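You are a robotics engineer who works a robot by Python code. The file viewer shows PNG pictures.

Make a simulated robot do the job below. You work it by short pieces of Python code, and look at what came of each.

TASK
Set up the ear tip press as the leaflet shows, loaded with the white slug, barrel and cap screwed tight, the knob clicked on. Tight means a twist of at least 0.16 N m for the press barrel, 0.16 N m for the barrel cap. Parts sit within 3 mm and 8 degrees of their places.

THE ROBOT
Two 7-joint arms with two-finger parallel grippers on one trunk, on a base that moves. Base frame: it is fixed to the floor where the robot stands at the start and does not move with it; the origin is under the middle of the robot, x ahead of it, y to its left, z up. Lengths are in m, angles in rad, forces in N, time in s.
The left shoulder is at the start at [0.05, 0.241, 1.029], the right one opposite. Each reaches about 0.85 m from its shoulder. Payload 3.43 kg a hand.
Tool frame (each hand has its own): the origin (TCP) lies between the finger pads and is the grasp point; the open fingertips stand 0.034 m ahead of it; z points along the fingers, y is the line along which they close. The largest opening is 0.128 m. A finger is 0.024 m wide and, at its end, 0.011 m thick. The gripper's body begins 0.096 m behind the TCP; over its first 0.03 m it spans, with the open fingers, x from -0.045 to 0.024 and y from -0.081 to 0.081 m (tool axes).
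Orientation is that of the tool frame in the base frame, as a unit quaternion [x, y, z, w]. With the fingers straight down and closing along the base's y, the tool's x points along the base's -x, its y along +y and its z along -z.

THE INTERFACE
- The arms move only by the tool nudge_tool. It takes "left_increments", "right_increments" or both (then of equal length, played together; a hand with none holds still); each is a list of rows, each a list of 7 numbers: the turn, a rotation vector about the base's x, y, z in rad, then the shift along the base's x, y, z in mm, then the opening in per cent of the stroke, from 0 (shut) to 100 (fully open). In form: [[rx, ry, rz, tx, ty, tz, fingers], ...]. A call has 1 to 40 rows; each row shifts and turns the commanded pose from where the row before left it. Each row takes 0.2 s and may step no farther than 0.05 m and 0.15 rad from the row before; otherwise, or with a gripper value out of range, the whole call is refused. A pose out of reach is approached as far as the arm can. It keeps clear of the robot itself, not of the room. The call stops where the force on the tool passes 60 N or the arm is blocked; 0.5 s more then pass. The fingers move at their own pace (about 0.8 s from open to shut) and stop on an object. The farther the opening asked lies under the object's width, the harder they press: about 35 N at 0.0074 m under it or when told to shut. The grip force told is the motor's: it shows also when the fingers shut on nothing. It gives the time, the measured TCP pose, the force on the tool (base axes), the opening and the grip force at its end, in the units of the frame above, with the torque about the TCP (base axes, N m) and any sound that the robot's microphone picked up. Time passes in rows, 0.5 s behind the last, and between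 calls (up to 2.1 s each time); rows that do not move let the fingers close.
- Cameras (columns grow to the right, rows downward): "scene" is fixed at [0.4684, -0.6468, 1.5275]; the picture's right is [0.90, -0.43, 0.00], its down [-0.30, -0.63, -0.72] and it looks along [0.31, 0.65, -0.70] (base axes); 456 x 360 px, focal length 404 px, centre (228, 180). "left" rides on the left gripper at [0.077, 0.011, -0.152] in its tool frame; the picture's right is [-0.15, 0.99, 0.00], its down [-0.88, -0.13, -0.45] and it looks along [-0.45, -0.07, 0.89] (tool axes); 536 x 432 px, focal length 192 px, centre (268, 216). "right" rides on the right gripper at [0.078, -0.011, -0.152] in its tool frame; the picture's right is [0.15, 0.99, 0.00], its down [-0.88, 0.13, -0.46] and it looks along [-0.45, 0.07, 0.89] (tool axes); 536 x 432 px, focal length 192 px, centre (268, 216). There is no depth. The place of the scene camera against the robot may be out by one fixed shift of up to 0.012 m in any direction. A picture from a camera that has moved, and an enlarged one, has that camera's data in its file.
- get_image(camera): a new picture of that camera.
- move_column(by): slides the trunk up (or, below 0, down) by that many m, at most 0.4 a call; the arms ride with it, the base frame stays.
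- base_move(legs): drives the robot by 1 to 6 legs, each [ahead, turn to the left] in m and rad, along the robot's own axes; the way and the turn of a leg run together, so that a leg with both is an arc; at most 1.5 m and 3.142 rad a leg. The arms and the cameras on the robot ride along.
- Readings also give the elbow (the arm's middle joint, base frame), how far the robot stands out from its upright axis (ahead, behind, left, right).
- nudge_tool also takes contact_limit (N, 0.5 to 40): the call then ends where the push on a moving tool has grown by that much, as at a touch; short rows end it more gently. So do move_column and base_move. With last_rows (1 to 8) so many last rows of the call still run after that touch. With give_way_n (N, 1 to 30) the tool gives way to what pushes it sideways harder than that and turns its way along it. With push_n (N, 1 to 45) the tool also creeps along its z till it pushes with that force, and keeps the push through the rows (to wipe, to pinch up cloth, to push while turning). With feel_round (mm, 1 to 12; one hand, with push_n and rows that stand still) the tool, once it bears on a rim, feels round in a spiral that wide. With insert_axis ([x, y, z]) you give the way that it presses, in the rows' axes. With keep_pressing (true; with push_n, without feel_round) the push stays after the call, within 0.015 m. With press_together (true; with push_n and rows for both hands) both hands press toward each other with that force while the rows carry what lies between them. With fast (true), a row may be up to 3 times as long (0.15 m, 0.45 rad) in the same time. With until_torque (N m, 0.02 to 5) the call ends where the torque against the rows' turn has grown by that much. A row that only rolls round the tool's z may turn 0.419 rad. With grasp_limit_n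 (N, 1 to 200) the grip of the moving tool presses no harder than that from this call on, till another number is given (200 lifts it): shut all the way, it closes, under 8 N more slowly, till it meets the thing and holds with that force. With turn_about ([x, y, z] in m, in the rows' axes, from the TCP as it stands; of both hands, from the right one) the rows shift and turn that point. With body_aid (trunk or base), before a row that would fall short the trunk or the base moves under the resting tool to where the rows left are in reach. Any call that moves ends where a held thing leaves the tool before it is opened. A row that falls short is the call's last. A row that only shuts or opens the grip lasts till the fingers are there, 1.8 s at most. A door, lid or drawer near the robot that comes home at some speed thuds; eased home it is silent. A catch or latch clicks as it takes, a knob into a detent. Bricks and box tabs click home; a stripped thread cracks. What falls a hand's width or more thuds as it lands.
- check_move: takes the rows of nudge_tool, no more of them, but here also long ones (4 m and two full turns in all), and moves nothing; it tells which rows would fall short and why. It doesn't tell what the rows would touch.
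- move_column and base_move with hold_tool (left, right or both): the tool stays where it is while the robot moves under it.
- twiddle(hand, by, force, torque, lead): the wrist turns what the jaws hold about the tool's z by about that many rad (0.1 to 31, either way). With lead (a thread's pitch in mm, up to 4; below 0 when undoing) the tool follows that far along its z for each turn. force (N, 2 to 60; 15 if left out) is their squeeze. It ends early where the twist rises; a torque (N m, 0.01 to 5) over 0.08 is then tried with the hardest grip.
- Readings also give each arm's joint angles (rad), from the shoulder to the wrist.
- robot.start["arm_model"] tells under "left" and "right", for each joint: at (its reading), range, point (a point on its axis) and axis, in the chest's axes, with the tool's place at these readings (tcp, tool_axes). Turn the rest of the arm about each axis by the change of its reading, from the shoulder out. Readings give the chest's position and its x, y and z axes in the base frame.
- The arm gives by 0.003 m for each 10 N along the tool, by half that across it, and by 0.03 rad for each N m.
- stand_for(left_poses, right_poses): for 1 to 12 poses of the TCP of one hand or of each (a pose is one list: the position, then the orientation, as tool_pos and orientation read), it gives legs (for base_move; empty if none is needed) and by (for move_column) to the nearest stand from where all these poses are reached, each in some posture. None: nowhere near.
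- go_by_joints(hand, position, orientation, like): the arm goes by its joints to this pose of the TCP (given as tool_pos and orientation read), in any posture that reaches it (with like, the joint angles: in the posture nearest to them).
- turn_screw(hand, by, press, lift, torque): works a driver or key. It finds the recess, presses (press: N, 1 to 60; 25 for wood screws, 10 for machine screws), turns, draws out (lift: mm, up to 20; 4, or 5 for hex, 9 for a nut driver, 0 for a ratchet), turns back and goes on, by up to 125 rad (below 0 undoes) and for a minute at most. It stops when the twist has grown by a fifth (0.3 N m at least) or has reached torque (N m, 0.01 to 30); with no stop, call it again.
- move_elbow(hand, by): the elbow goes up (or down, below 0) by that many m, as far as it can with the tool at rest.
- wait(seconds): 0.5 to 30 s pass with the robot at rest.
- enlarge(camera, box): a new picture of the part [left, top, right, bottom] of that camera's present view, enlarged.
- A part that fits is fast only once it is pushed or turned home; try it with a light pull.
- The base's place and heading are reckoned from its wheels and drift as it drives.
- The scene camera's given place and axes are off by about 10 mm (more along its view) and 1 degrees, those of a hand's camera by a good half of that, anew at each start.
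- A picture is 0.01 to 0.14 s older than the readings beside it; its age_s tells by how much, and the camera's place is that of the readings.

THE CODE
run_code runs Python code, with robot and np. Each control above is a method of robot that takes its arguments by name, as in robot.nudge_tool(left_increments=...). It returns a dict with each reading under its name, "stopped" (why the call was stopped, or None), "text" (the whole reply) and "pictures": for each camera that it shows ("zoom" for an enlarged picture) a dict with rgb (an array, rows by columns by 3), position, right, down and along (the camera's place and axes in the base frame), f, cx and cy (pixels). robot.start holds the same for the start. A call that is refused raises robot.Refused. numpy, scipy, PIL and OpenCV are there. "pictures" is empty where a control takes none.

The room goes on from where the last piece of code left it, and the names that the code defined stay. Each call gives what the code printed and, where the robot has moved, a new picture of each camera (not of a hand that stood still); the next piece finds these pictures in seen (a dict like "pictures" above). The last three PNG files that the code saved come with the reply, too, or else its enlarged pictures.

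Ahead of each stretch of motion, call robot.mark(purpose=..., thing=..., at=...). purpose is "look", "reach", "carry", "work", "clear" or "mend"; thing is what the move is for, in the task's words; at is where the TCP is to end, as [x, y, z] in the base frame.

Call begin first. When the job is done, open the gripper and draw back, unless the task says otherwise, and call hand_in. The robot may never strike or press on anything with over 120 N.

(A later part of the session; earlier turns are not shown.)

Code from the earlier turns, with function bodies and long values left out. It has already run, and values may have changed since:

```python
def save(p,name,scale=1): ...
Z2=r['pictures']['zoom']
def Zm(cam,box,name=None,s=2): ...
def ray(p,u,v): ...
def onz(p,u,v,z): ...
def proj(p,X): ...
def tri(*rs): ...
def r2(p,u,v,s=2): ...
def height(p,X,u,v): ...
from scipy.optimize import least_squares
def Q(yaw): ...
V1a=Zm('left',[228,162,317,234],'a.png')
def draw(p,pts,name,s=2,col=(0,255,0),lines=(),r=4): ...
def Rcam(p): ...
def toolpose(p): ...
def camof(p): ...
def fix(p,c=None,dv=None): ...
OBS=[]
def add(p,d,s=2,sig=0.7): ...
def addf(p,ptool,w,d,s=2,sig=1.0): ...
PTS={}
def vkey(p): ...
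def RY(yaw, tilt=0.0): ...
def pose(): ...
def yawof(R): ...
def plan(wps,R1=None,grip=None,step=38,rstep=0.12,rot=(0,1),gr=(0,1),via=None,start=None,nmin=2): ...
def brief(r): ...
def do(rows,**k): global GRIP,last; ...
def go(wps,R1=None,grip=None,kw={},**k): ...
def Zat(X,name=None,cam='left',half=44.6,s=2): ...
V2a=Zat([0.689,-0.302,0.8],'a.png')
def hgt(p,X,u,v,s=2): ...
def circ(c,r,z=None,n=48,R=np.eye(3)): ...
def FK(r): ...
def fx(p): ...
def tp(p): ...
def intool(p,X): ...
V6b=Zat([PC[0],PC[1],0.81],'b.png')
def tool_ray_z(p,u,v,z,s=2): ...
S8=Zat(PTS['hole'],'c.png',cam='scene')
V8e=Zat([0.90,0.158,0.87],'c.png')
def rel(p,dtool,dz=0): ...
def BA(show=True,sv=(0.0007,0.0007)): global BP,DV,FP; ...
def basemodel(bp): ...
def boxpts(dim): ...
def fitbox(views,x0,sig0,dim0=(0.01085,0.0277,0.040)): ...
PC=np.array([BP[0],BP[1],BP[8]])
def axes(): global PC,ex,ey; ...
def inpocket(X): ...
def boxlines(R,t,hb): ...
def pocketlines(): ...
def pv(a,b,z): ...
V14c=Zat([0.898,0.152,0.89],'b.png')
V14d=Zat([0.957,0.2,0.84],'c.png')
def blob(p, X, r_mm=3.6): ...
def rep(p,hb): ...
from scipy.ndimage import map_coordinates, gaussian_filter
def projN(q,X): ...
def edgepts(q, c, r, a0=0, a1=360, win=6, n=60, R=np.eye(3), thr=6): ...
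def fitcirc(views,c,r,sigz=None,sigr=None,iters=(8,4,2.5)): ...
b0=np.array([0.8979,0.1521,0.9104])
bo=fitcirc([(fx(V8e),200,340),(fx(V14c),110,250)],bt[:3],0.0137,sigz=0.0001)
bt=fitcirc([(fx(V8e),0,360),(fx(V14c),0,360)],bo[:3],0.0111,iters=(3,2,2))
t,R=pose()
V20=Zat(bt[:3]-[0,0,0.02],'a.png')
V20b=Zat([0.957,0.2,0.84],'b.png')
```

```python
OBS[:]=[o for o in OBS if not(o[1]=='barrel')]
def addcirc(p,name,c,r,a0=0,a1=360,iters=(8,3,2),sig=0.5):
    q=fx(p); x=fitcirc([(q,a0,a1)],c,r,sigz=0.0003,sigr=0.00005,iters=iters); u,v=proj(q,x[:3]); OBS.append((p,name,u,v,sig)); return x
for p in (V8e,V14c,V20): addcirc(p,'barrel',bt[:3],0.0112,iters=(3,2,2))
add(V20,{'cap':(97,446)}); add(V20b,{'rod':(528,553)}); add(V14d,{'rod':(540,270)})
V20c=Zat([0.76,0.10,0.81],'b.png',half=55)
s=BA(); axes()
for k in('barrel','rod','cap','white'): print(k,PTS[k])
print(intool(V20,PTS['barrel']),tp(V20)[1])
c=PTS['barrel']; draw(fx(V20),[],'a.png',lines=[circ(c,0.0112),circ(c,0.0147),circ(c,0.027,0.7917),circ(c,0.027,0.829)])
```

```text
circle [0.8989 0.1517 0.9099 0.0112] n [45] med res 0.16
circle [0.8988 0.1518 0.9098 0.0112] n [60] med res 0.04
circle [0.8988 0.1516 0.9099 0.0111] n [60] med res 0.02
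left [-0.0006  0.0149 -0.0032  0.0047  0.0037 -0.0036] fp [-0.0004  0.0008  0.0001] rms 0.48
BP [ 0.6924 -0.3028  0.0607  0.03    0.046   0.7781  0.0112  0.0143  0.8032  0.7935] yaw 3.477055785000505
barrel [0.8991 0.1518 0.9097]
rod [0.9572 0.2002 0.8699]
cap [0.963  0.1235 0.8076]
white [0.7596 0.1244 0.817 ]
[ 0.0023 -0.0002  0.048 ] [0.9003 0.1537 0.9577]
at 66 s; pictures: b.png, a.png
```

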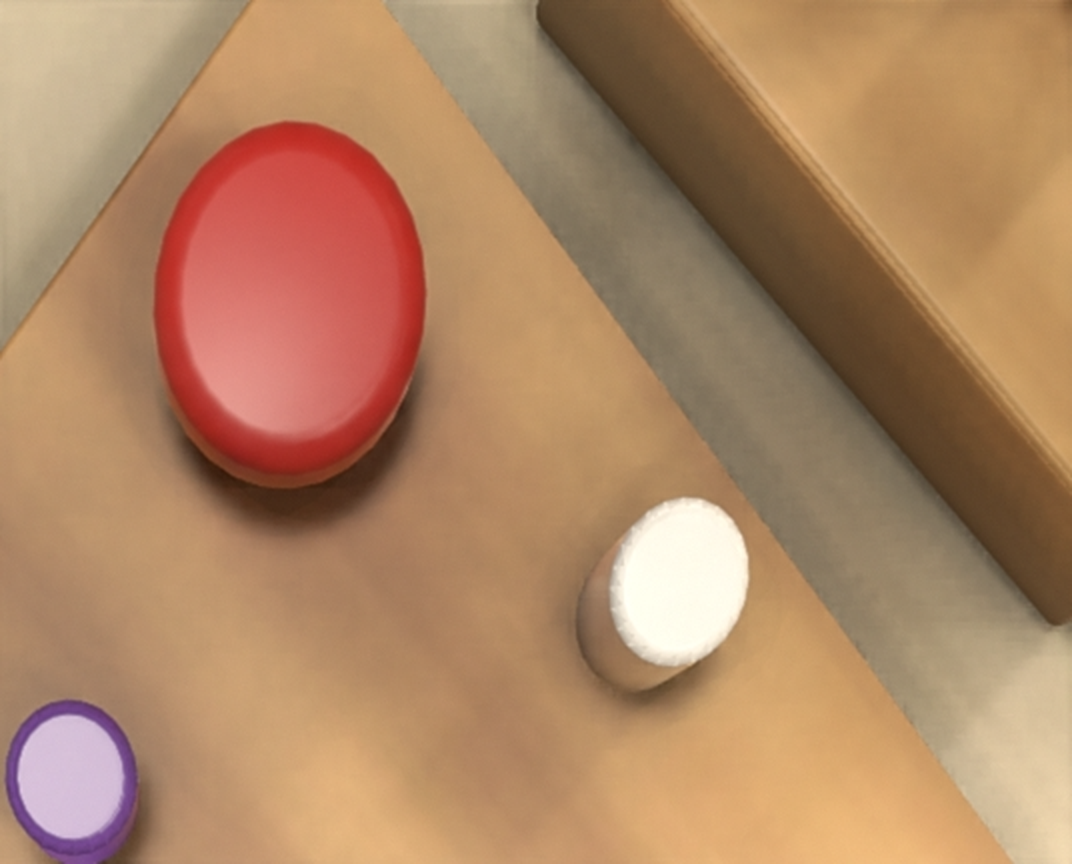

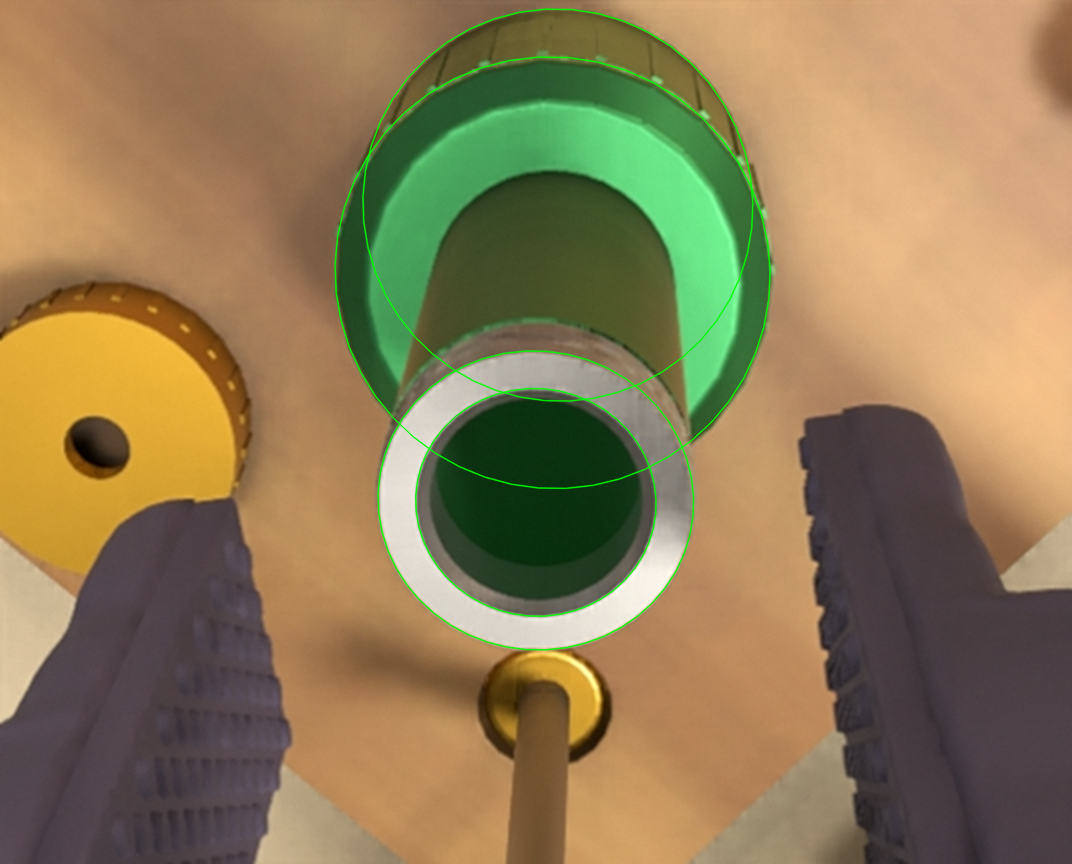

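```python
add(V20c,{'white':(681,580),'purple':(70,775)},sig=1)
def goto_rel(p,X,dz,R1=None,grip=None,step=14,off=(0,0),**k):
    # bring the tool's axis over X, as fitted in picture p, and change the height by dz
    R,t=tp(p); t0,R0=pose(); d=np.array(X)[:2]+off-t[:2]
    return go([[t0[0]+d[0],t0[1]+d[1],t0[2]+0.35*dz],[t0[0]+d[0],t0[1]+d[1],t0[2]+dz]],R1,grip=grip,step=step,**k)
goto_rel(V20,PTS['barrel'],0.898-0.9577,RY(50),grip=31,step=16,rot=(0,0.5))
V21=Zat(PTS['barrel']-[0,0,0.02],'a.png',half=55)
x=addcirc(V21,'barrel',PTS['barrel'],0.0112,iters=(10,4,2)); print(intool(V21,x[:3]))
```

```text
5 rows
stopped: None | pos [0.8983, 0.151, 0.8975] F [0.3, 0.4, 0.0] M [0.0, -0.01, -0.02] w 0.0442 gf 0.1 j [1.368, 2.044, -1.466, 1.663, 1.655, -1.487, 1.55]
    ["left joints allow a turn about the tool's z of: [4.538, -1.396]"]
    cam-pose [0.9008 0.1514 0.8978] yaw 50.12 z-axis [ 0.0028 -0.0004 -1.    ]
circle [0.9004 0.1519 0.9097 0.0104] n [39] med res 0.71
[-0.0002  0.0005 -0.0118]
at 68 s; pictures: scene, left, a.png
```

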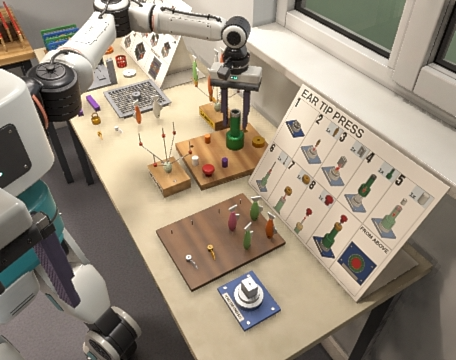

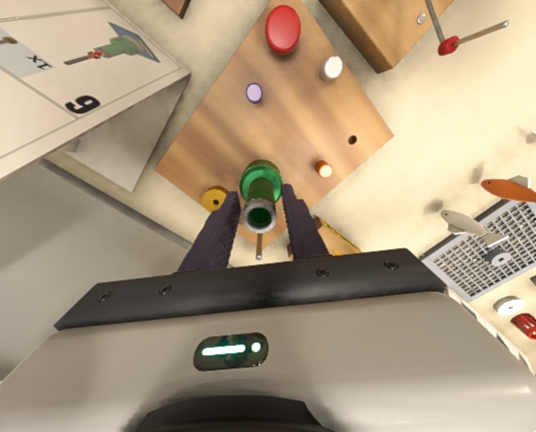

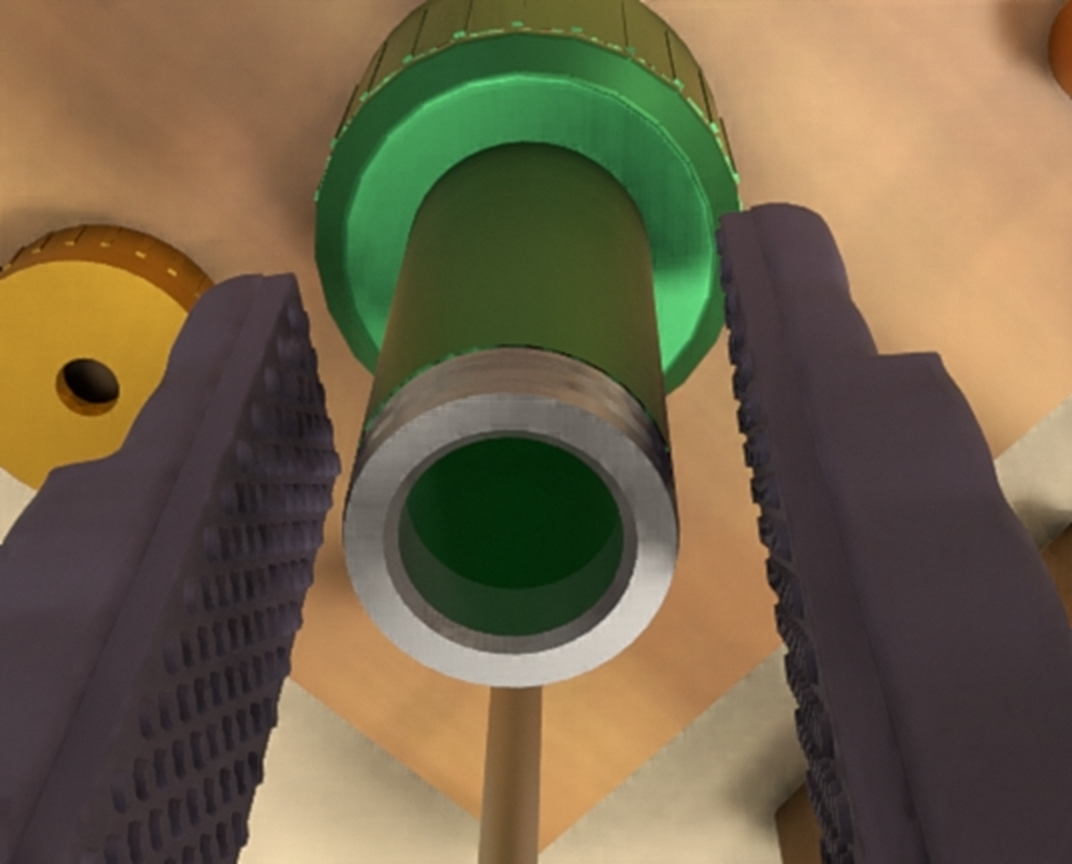

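```python
OBS.pop()
def seed(p,u,v,z): return onz(fx(p),u/2,v/2,z)
x=addcirc(V21,'barrel',seed(V21,511,543,0.9097),0.0147,a0=-50,a1=150,iters=(4,2,2))
add(V21,{'cap':(88,387)})
V21b=Zat([0.79,0.10,0.81],'b.png',half=60)
s=BA(); axes(); R,t=tp(V21); print(intool(V21,PTS['barrel']),t,R[:,2],'axis at nut bottom',intool(V21,[*PTS['barrel'][:2],0.7917]))
c=PTS['barrel']; draw(fx(V21),[],'a.png',lines=[circ(c,0.0112),circ(c,0.0147),circ(c,0.027,0.7917),circ(c,0.027,0.829)])
```

```text
circle [0.9011 0.1516 0.9096 0.0146] n [57] med res 0.03
left [-0.0004  0.0147 -0.0029  0.0048  0.0037 -0.0036] fp [-0.0004  0.0009  0.0001] rms 0.47
BP [ 0.6924 -0.3028  0.0604  0.03    0.046   0.7781  0.0112  0.0143  0.8032  0.7935] yaw 3.4600310459247816
  big m2a left (209.5, 276.5) [-0.8302  2.0408]
[-0.0004 -0.0001 -0.0119] [0.899  0.1515 0.8977] [ 0.0026 -0.0005 -1.    ] axis at nut bottom [-0.0002  0.0002  0.106 ]
at 68 s; pictures: b.png, a.png
```

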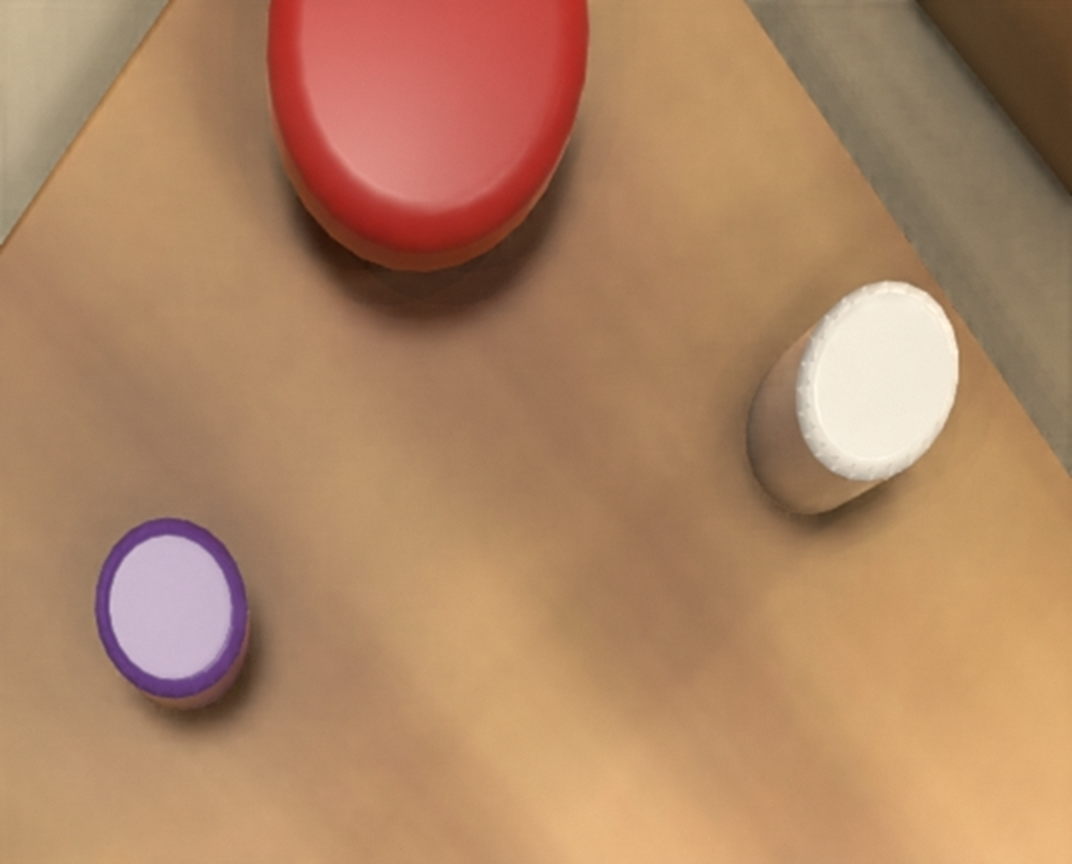

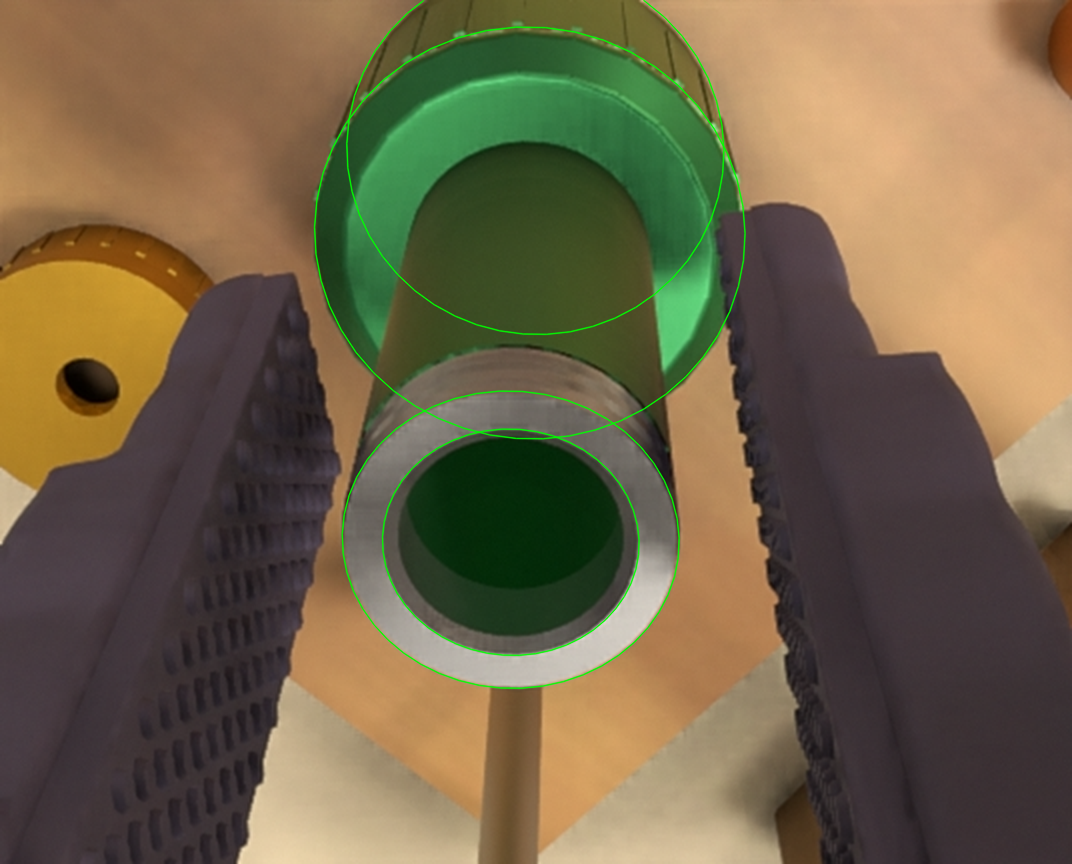

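```python
add(V21b,{'white':(883,376),'purple':(171,607)})
do([[0,0,0,0,0,0,0],[0,0,0,0,0,0,0]])
V22=Zat(PTS['barrel']-[0,0,0.035],half=55)
robot.mark(purpose='carry',thing='press barrel',at=[PC[0],PC[1],0.908])
t,R=pose()
go([[t[0],t[1],0.93],[t[0]-0.002,t[1]-0.002,0.96],[0.845,0.06,1.005],[0.765,-0.13,1.015],[PC[0]+0.008,PC[1]+0.025,0.995],[PC[0],PC[1],0.951]],RY(50),grip=0)
V23=Zat([PC[0],PC[1],0.87],'a.png',half=62); V23b=Zat([PC[0],PC[1],0.81],'c.png'); S23=Zat(PC+[0,0,0.04],'b.png',cam='scene',half=55)
```

```text
stopped: None | pos [0.8984, 0.1509, 0.8974] F [1.3, 0.6, 0.3] M [0.03, 0.02, 0.03] w 0.029 gf 35.1 j [1.368, 2.042, -1.464, 1.663, 1.655, -1.489, 1.55]
    ["left joints allow a turn about the tool's z of: [4.538, -1.396]"]
    cam-pose [0.9008 0.1513 0.8978] yaw 50.11 z-axis [ 0.0021  0.0002 -1.    ]
24 rows
stopped: None | pos [0.6887, -0.3043, 0.9484] F [-0.4, -0.5, -1.9] M [-0.01, 0.0, -0.01] w 0.029 gf 35.0 j [1.595, 0.815, -1.415, 1.639, 1.602, -1.74, 2.756]
    ["left joints allow a turn about the tool's z of: [5.76, -0.175]"]
    cam-pose [ 0.6889 -0.3046  0.9494] yaw 50.07 z-axis [-0.0037 -0.0014 -1.    ]
at 74 s; pictures: scene, left, a.png, c.png, b.png
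```

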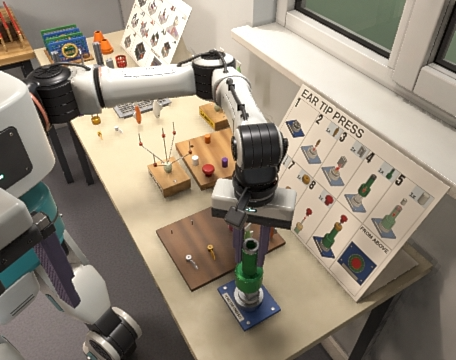

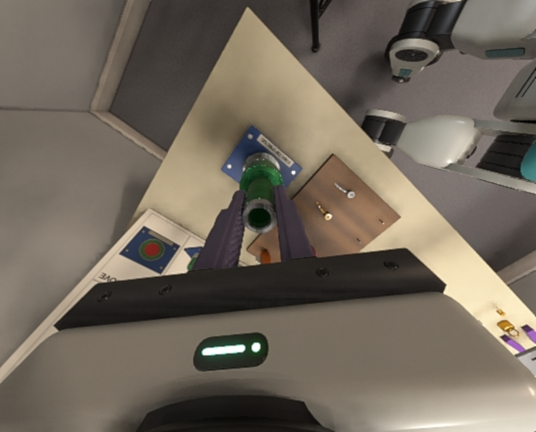

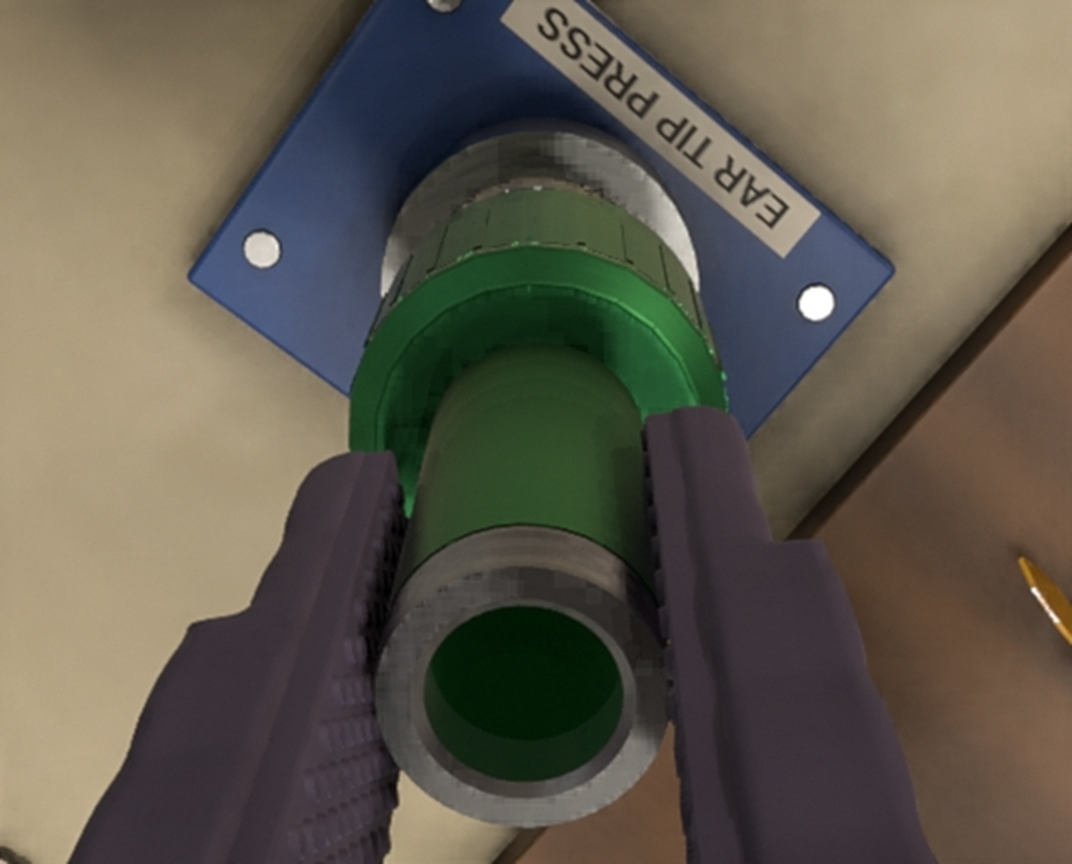

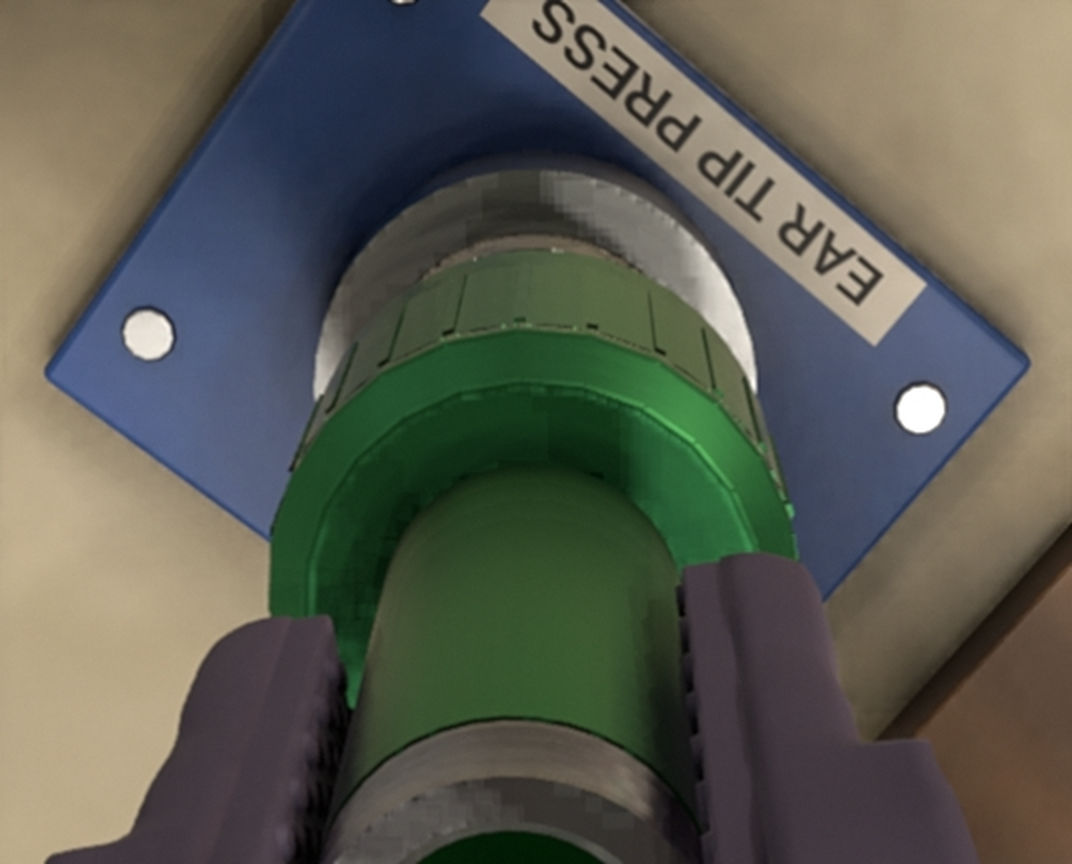

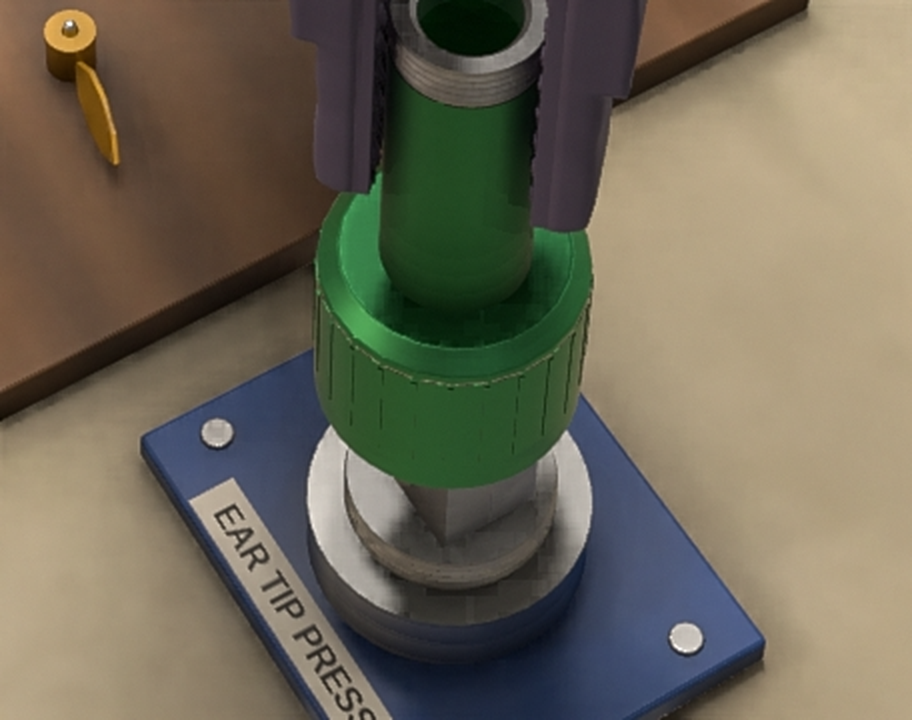

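```python
def screw(p,name,guess=None):
    # sub-pixel centre of a screw head by its outline
    q=fx(p); c=PTS[name].copy() if guess is None else onz(q,guess[0]/2,guess[1]/2,PTS[name][2])
    x=fitcirc([(q,0,360)],c,0.0033,sigz=0.0001,sigr=0.0002,iters=(5,3,2)); u,v=proj(q,x[:3]); return (u*2,v*2)
V23c=Zat([PC[0],PC[1],0.76],'c.png',half=55)
add(V23b,{'A':(920,408),'C':(148,333)})
s=BA(); 
uv=screw(V23c,'D'); print(uv); add(V23c,{'D':uv})
s=BA(); axes(); R,t=tp(V23)
bt_t=np.array([-0.0004,-0.0001,-0.0119]); bb_t=np.array([-0.0002,0.0,0.106])
x=fitcirc([(fx(V23),-50,150)],t+R@bt_t,0.0147,sigz=0.0002,sigr=0.00005,iters=(4,2,2)); print('top in tool',intool(V23,x[:3]))
xs=fitcirc([(fix(S23),180,300)],t+R@bb_t,0.027,sigz=0.0003,sigr=0.0001,iters=(5,3,2)); print('bottom by scene',inpocket(xs[:3]))
print('top',inpocket(t+R@bt_t),'bottom',inpocket(t+R@bb_t),R[:,2])
Cb=t+R@bb_t; Ct=t+R@bt_t; L=[circ(Ct,0.0147),circ(Cb,0.027),circ(Cb+(Ct-Cb)*0.0373/0.118,0.027),circ(PC,0.0218),circ(PC-[0,0,0.0099],0.03)]
draw(fx(V23),[],'a.png',lines=L); draw(fix(S23),[],'b.png',lines=L)
```

```text
left [-0.0008  0.0147 -0.0028  0.0047  0.0036 -0.0036] fp [-0.0004  0.0008  0.0001] rms 0.47
BP [ 0.6923 -0.3029  0.0602  0.03    0.046   0.778   0.0112  0.0143  0.803   0.7934] yaw 3.446707820489868
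  big m2a left (209.5, 276.5) [-0.8446  2.0564]
circle [ 0.6652 -0.3506  0.778   0.0034] n [60] med res 0.02
(np.float64(422.68454544830297), np.float64(125.56116006121897))
left [-0.0008  0.0147 -0.0028  0.0047  0.0036 -0.0036] fp [-0.0004  0.0008  0.0001] rms 0.47
BP [ 0.6923 -0.3029  0.0602  0.03    0.046   0.778   0.0112  0.0143  0.803   0.7934] yaw 3.4464813116868642
  big m2a left (209.5, 276.5) [-0.8452  2.0564]
circle [ 0.6901 -0.3033  0.9616  0.0146] n [49] med res 0.31
top in tool [-0.0004 -0.     -0.0119]
circle [ 0.6896 -0.3036  0.8438  0.027 ] n [57] med res 0.02
bottom by scene [-2.8216 -0.5192 40.7377]
top [ -2.225   -0.2917 158.6493] bottom [-2.8522 -0.4795 40.7509] [-0.0035 -0.0012 -1.    ]
at 74 s; pictures: c.png, a.png, b.png
```

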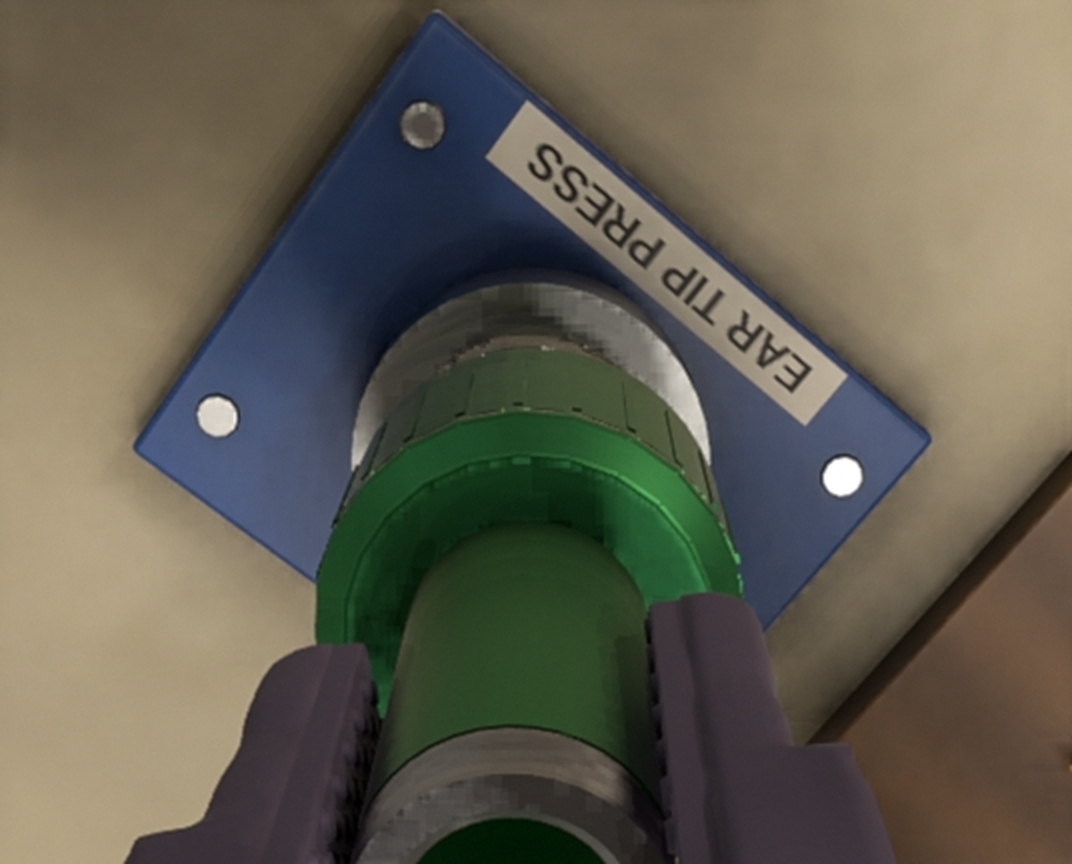

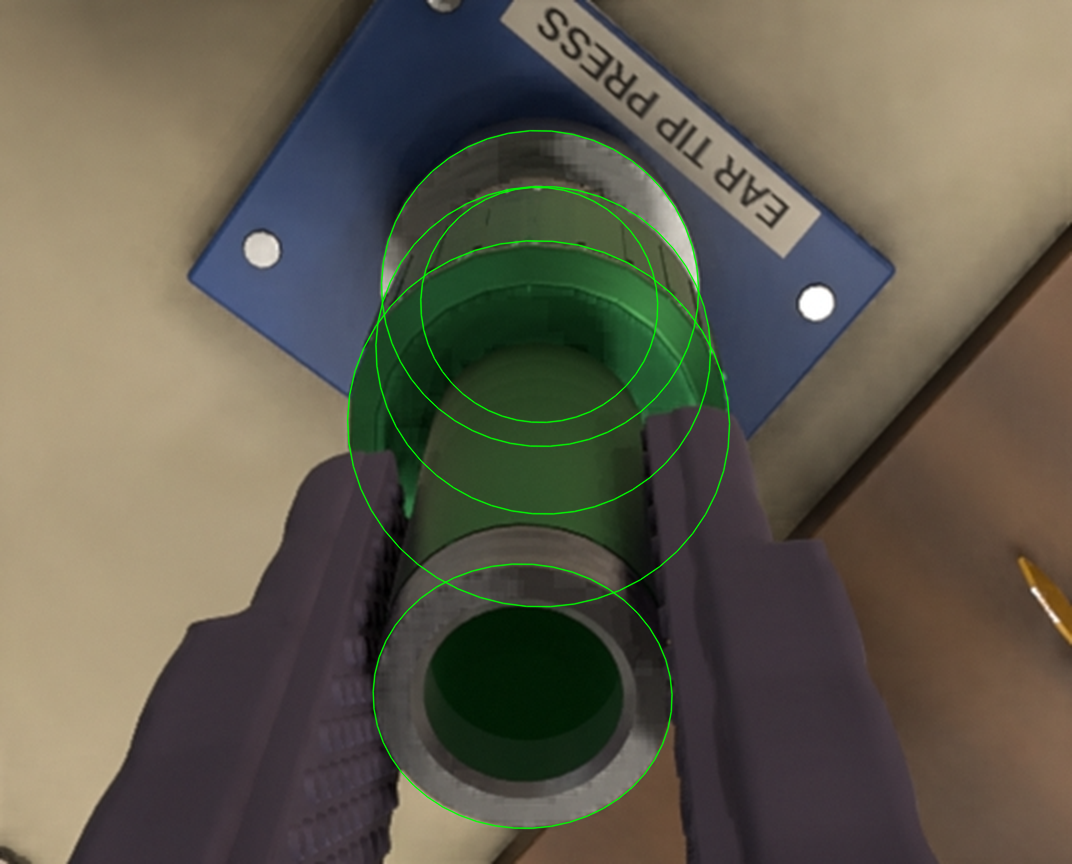

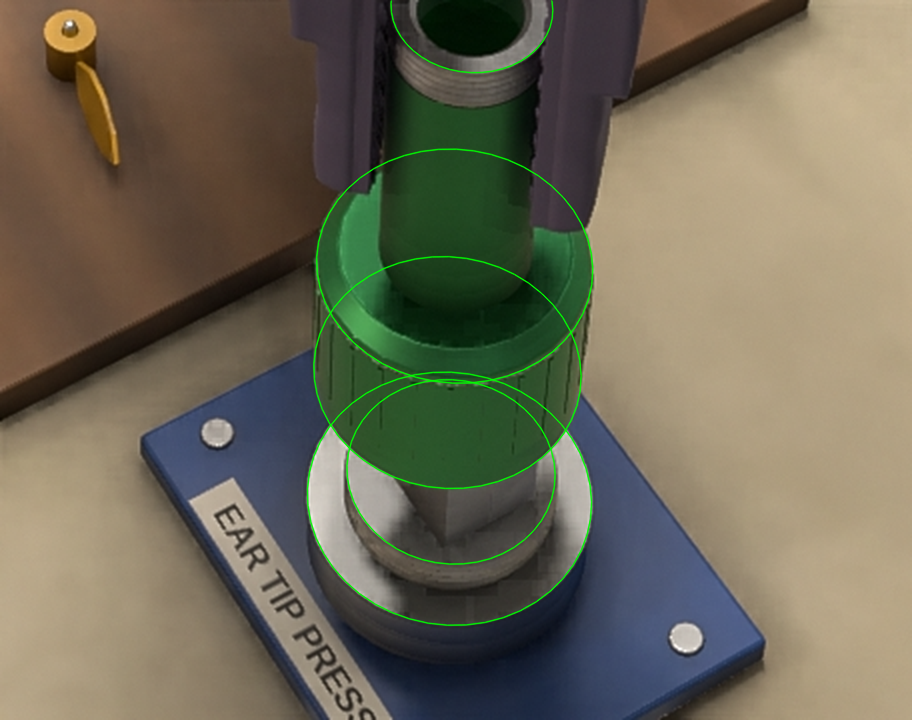

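```python
do([[0.001,-0.003,0]+pv(2.55,0.4,-5)+[0],[0,0,0,0,0,-10,0],[0,0,0,0,0,-10,0],[0,0,0,0,0,-8,0],[0,0,0,0,0,-5.5,0]],contact_limit=4)
def baseview(half=55,names='ACD',name=None):
    p=Zat([PC[0],PC[1],0.765],name,half=half); q=fx(p); d={}
    for n in names:
        try: d[n]=screw(p,n)
        except Exception as e: print(n,'failed',e)
    return p,d
V24,d=baseview(name='c.png'); print(d); add(V24,d); s=BA(); axes(); R,t=tp(V24)
S24=Zat(PC+[0,0,0.02],cam='scene',half=55)
xs=fitcirc([(fix(S24),180,300)],t+R@bb_t,0.027,sigz=0.0003,sigr=0.0001,iters=(5,3,2)); print('bottom by scene',inpocket(xs[:3]))
print('top',inpocket(t+R@bt_t),'bottom',inpocket(t+R@bb_t),R[:,2])
Cb=t+R@bb_t; Ct=t+R@bt_t; L=[circ(Ct,0.0147),circ(Cb,0.027),circ(PC-[0,0,0.0099],0.03)]
draw(fx(V24),[PTS[k] for k in 'ACD'],'a.png',lines=L); draw(fix(S24),[],'b.png',lines=L)
```

```text
stopped: None | pos [0.6915, -0.3044, 0.9124] F [-0.3, -0.8, -1.6] M [0.02, 0.03, 0.02] w 0.029 gf 35.2 j [1.525, 0.829, -1.436, 1.653, 1.55, -1.674, 2.749]
    ["left joints allow a turn about the tool's z of: [5.76, -0.175]"]
    cam-pose [ 0.6922 -0.3036  0.9126] yaw 49.96 z-axis [-0.0017 -0.0018 -1.    ]
circle [ 0.6601 -0.2597  0.778   0.0034] n [60] med res 0.01
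circle [ 0.7254 -0.348   0.778   0.0034] n [60] med res 0.01
circle [ 0.6655 -0.3516  0.778   0.0034] n [60] med res 0.04
{'A': (np.float64(869.7389101177067), np.float64(481.99010377587456)), 'C': (np.float64(172.43998347432296), np.float64(415.78082326169323)), 'D': (np.float64(400.37029923034197), np.float64(91.12254474764052))}
left [-0.0008  0.0148 -0.0029  0.0047  0.0036 -0.0035] fp [-0.0004  0.0008  0.0001] rms 0.47
BP [ 0.6924 -0.303   0.0602  0.03    0.046   0.7778  0.0112  0.0143  0.8029  0.7932] yaw 3.4511935696288982
  big m2a left (209.5, 276.5) [-0.8442  2.0584]
circle [ 0.692  -0.3026  0.8066  0.027 ] n [53] med res 0.38
bottom by scene [-0.4456  0.4145  3.6803]
top [ -0.1445   0.4619 121.5799] bottom [-0.5747  0.209   3.6808] [-0.0018 -0.0016 -1.    ]
at 76 s; pictures: scene, left, c.png, a.png, b.png
```

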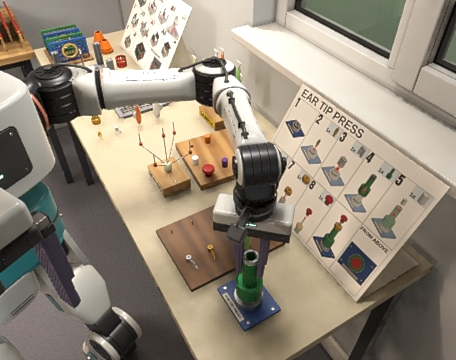

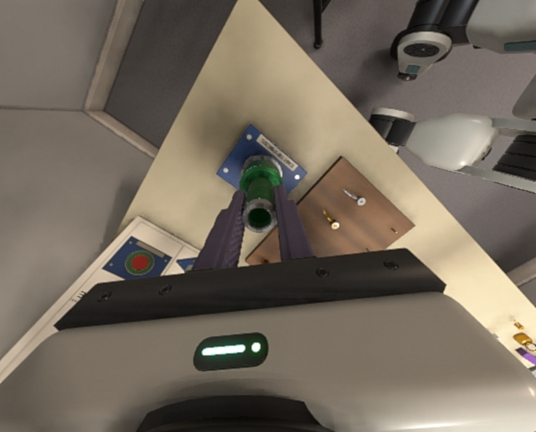

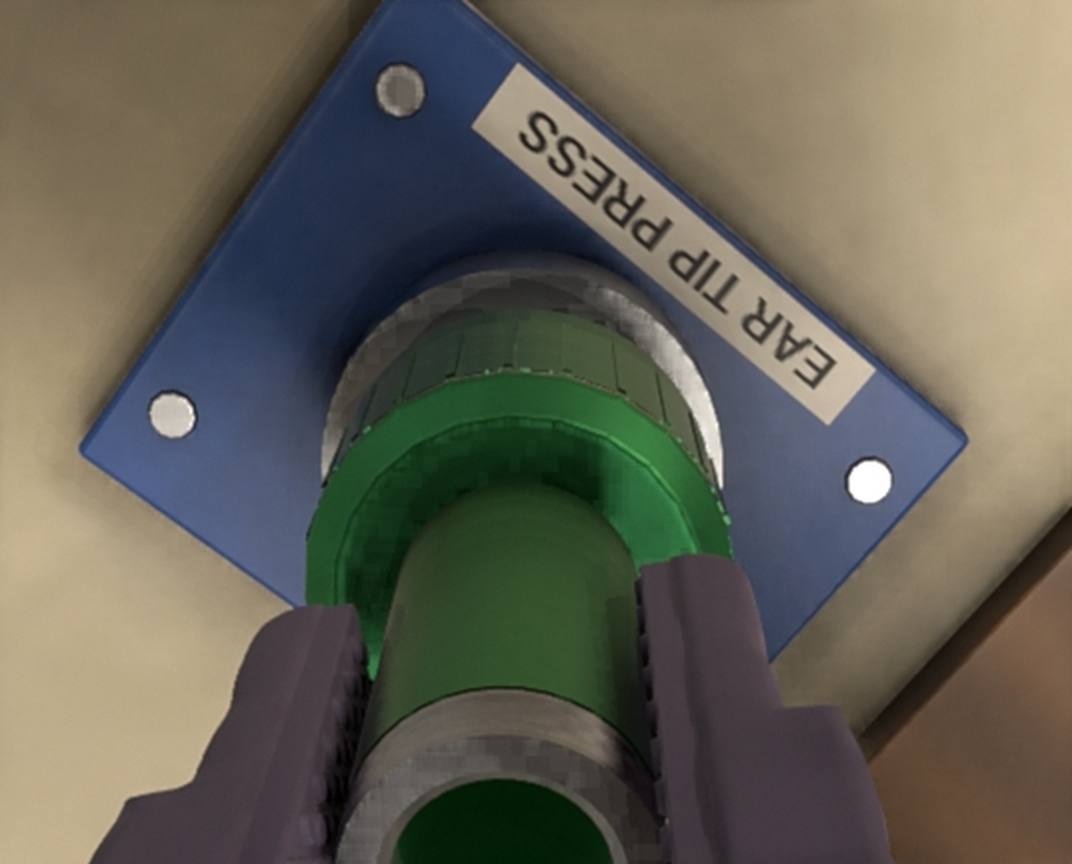

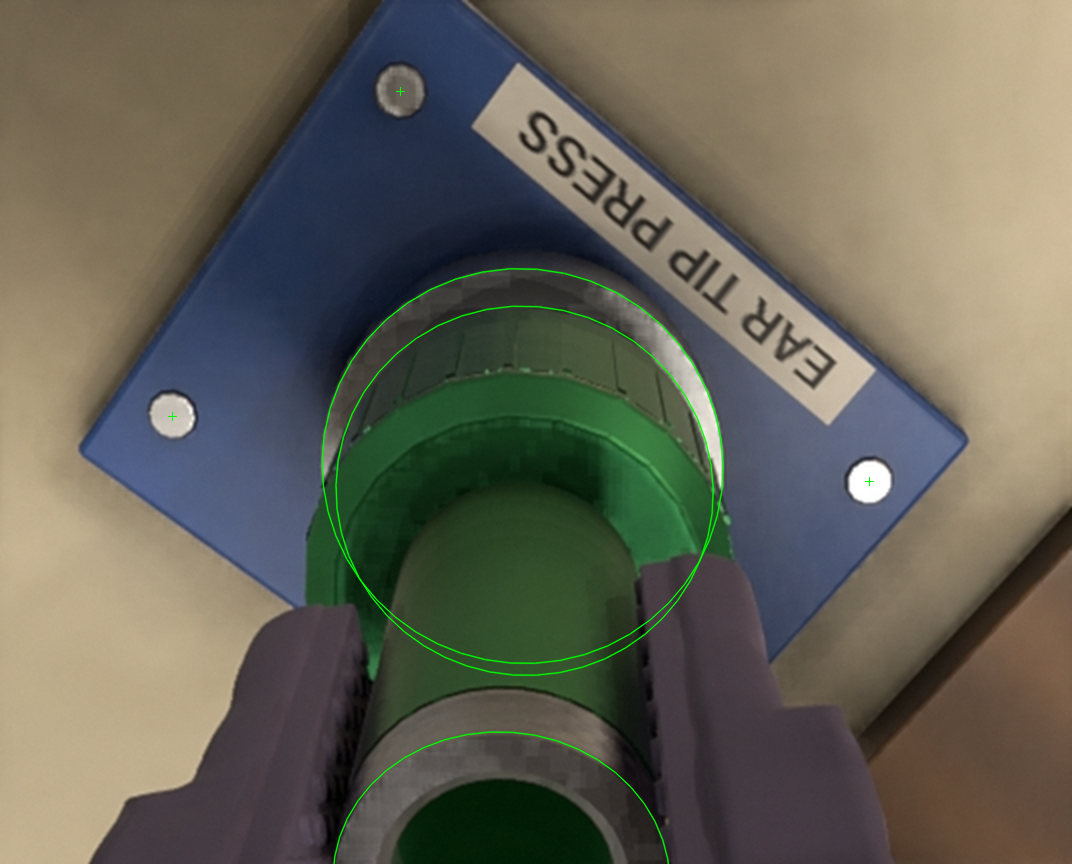

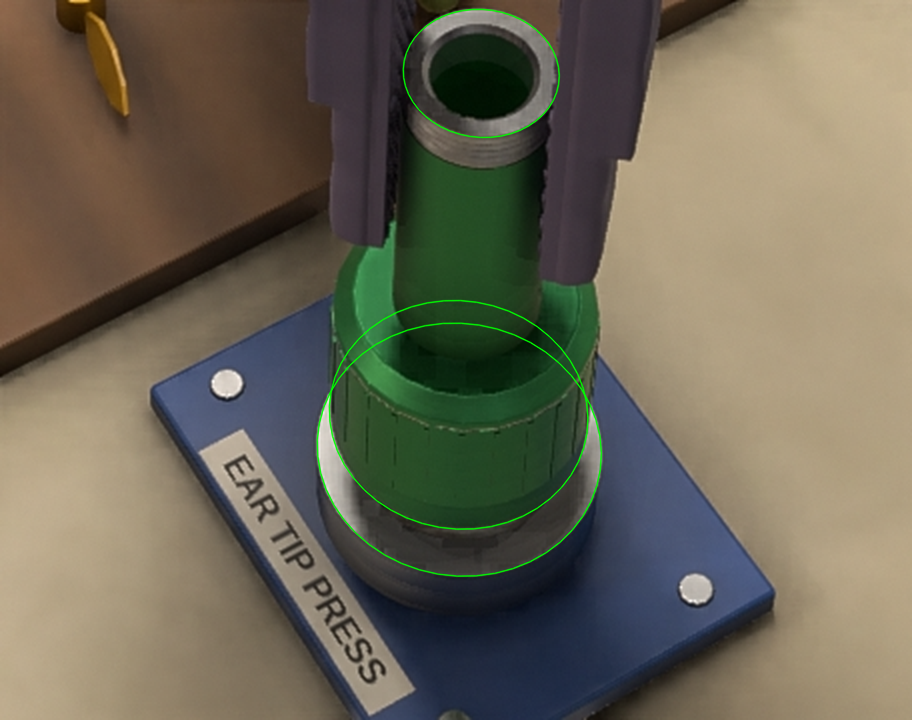

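```python
do([[0,0,0]+pv(0.45,-0.3,-1.5)+[0]]+[[0,0,0,0,0,-1.5,0]]*8,contact_limit=5)
V25,d=baseview(name='c.png'); add(V25,d); s=BA(); axes(); R,t=tp(V25)
print('top',inpocket(t+R@bt_t),'bottom',inpocket(t+R@bb_t),R[:,2])
S25=Zat(PC+[0,0,0.02],'b.png',cam='scene',half=55)
```

```text
stopped: stopped in row 5 (left hand): the force on the tool changed by as much as was asked; the commanded pose now lies on the row's line, as far along as the tool got | pos [0.6909, -0.3034, 0.909] F [-0.9, 0.0, 0.1] M [0.0, 0.01, -0.04] w 0.029 gf 34.5 j [1.518, 0.827, -1.436, 1.651, 1.545, -1.669, 2.747]
    ["left joints allow a turn about the tool's z of: [5.76, -0.175]", "stopped in row 5 (left hand): the force on the tool changed by as much as was asked; the commanded pose now lies on the row's line, as far along as the tool got"]
    cam-pose [ 0.691  -0.3044  0.908 ] yaw 50.07 z-axis [-0.0013 -0.0025 -1.    ]
circle [ 0.6585 -0.2604  0.7778  0.0034] n [60] med res 0.05
circle [ 0.7237 -0.3481  0.7778  0.0033] n [60] med res 0.28
circle [ 0.6641 -0.3518  0.7778  0.0033] n [60] med res 0.02
left [-0.0009  0.0147 -0.0028  0.0047  0.0036 -0.0035] fp [-0.0004  0.0008  0.    ] rms 0.47
BP [ 0.6924 -0.3031  0.0602  0.03    0.046   0.7777  0.0112  0.0143  0.8028  0.7931] yaw 3.4463734549835787
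  big m2a left (209.5, 276.5) [-0.8501  2.0609]
top [ -0.1056  -0.1071 117.9321] bottom [-0.4486 -0.4356  0.0328] [-0.001  -0.0022 -1.    ]
at 77 s; pictures: scene, left, c.png, b.png
```

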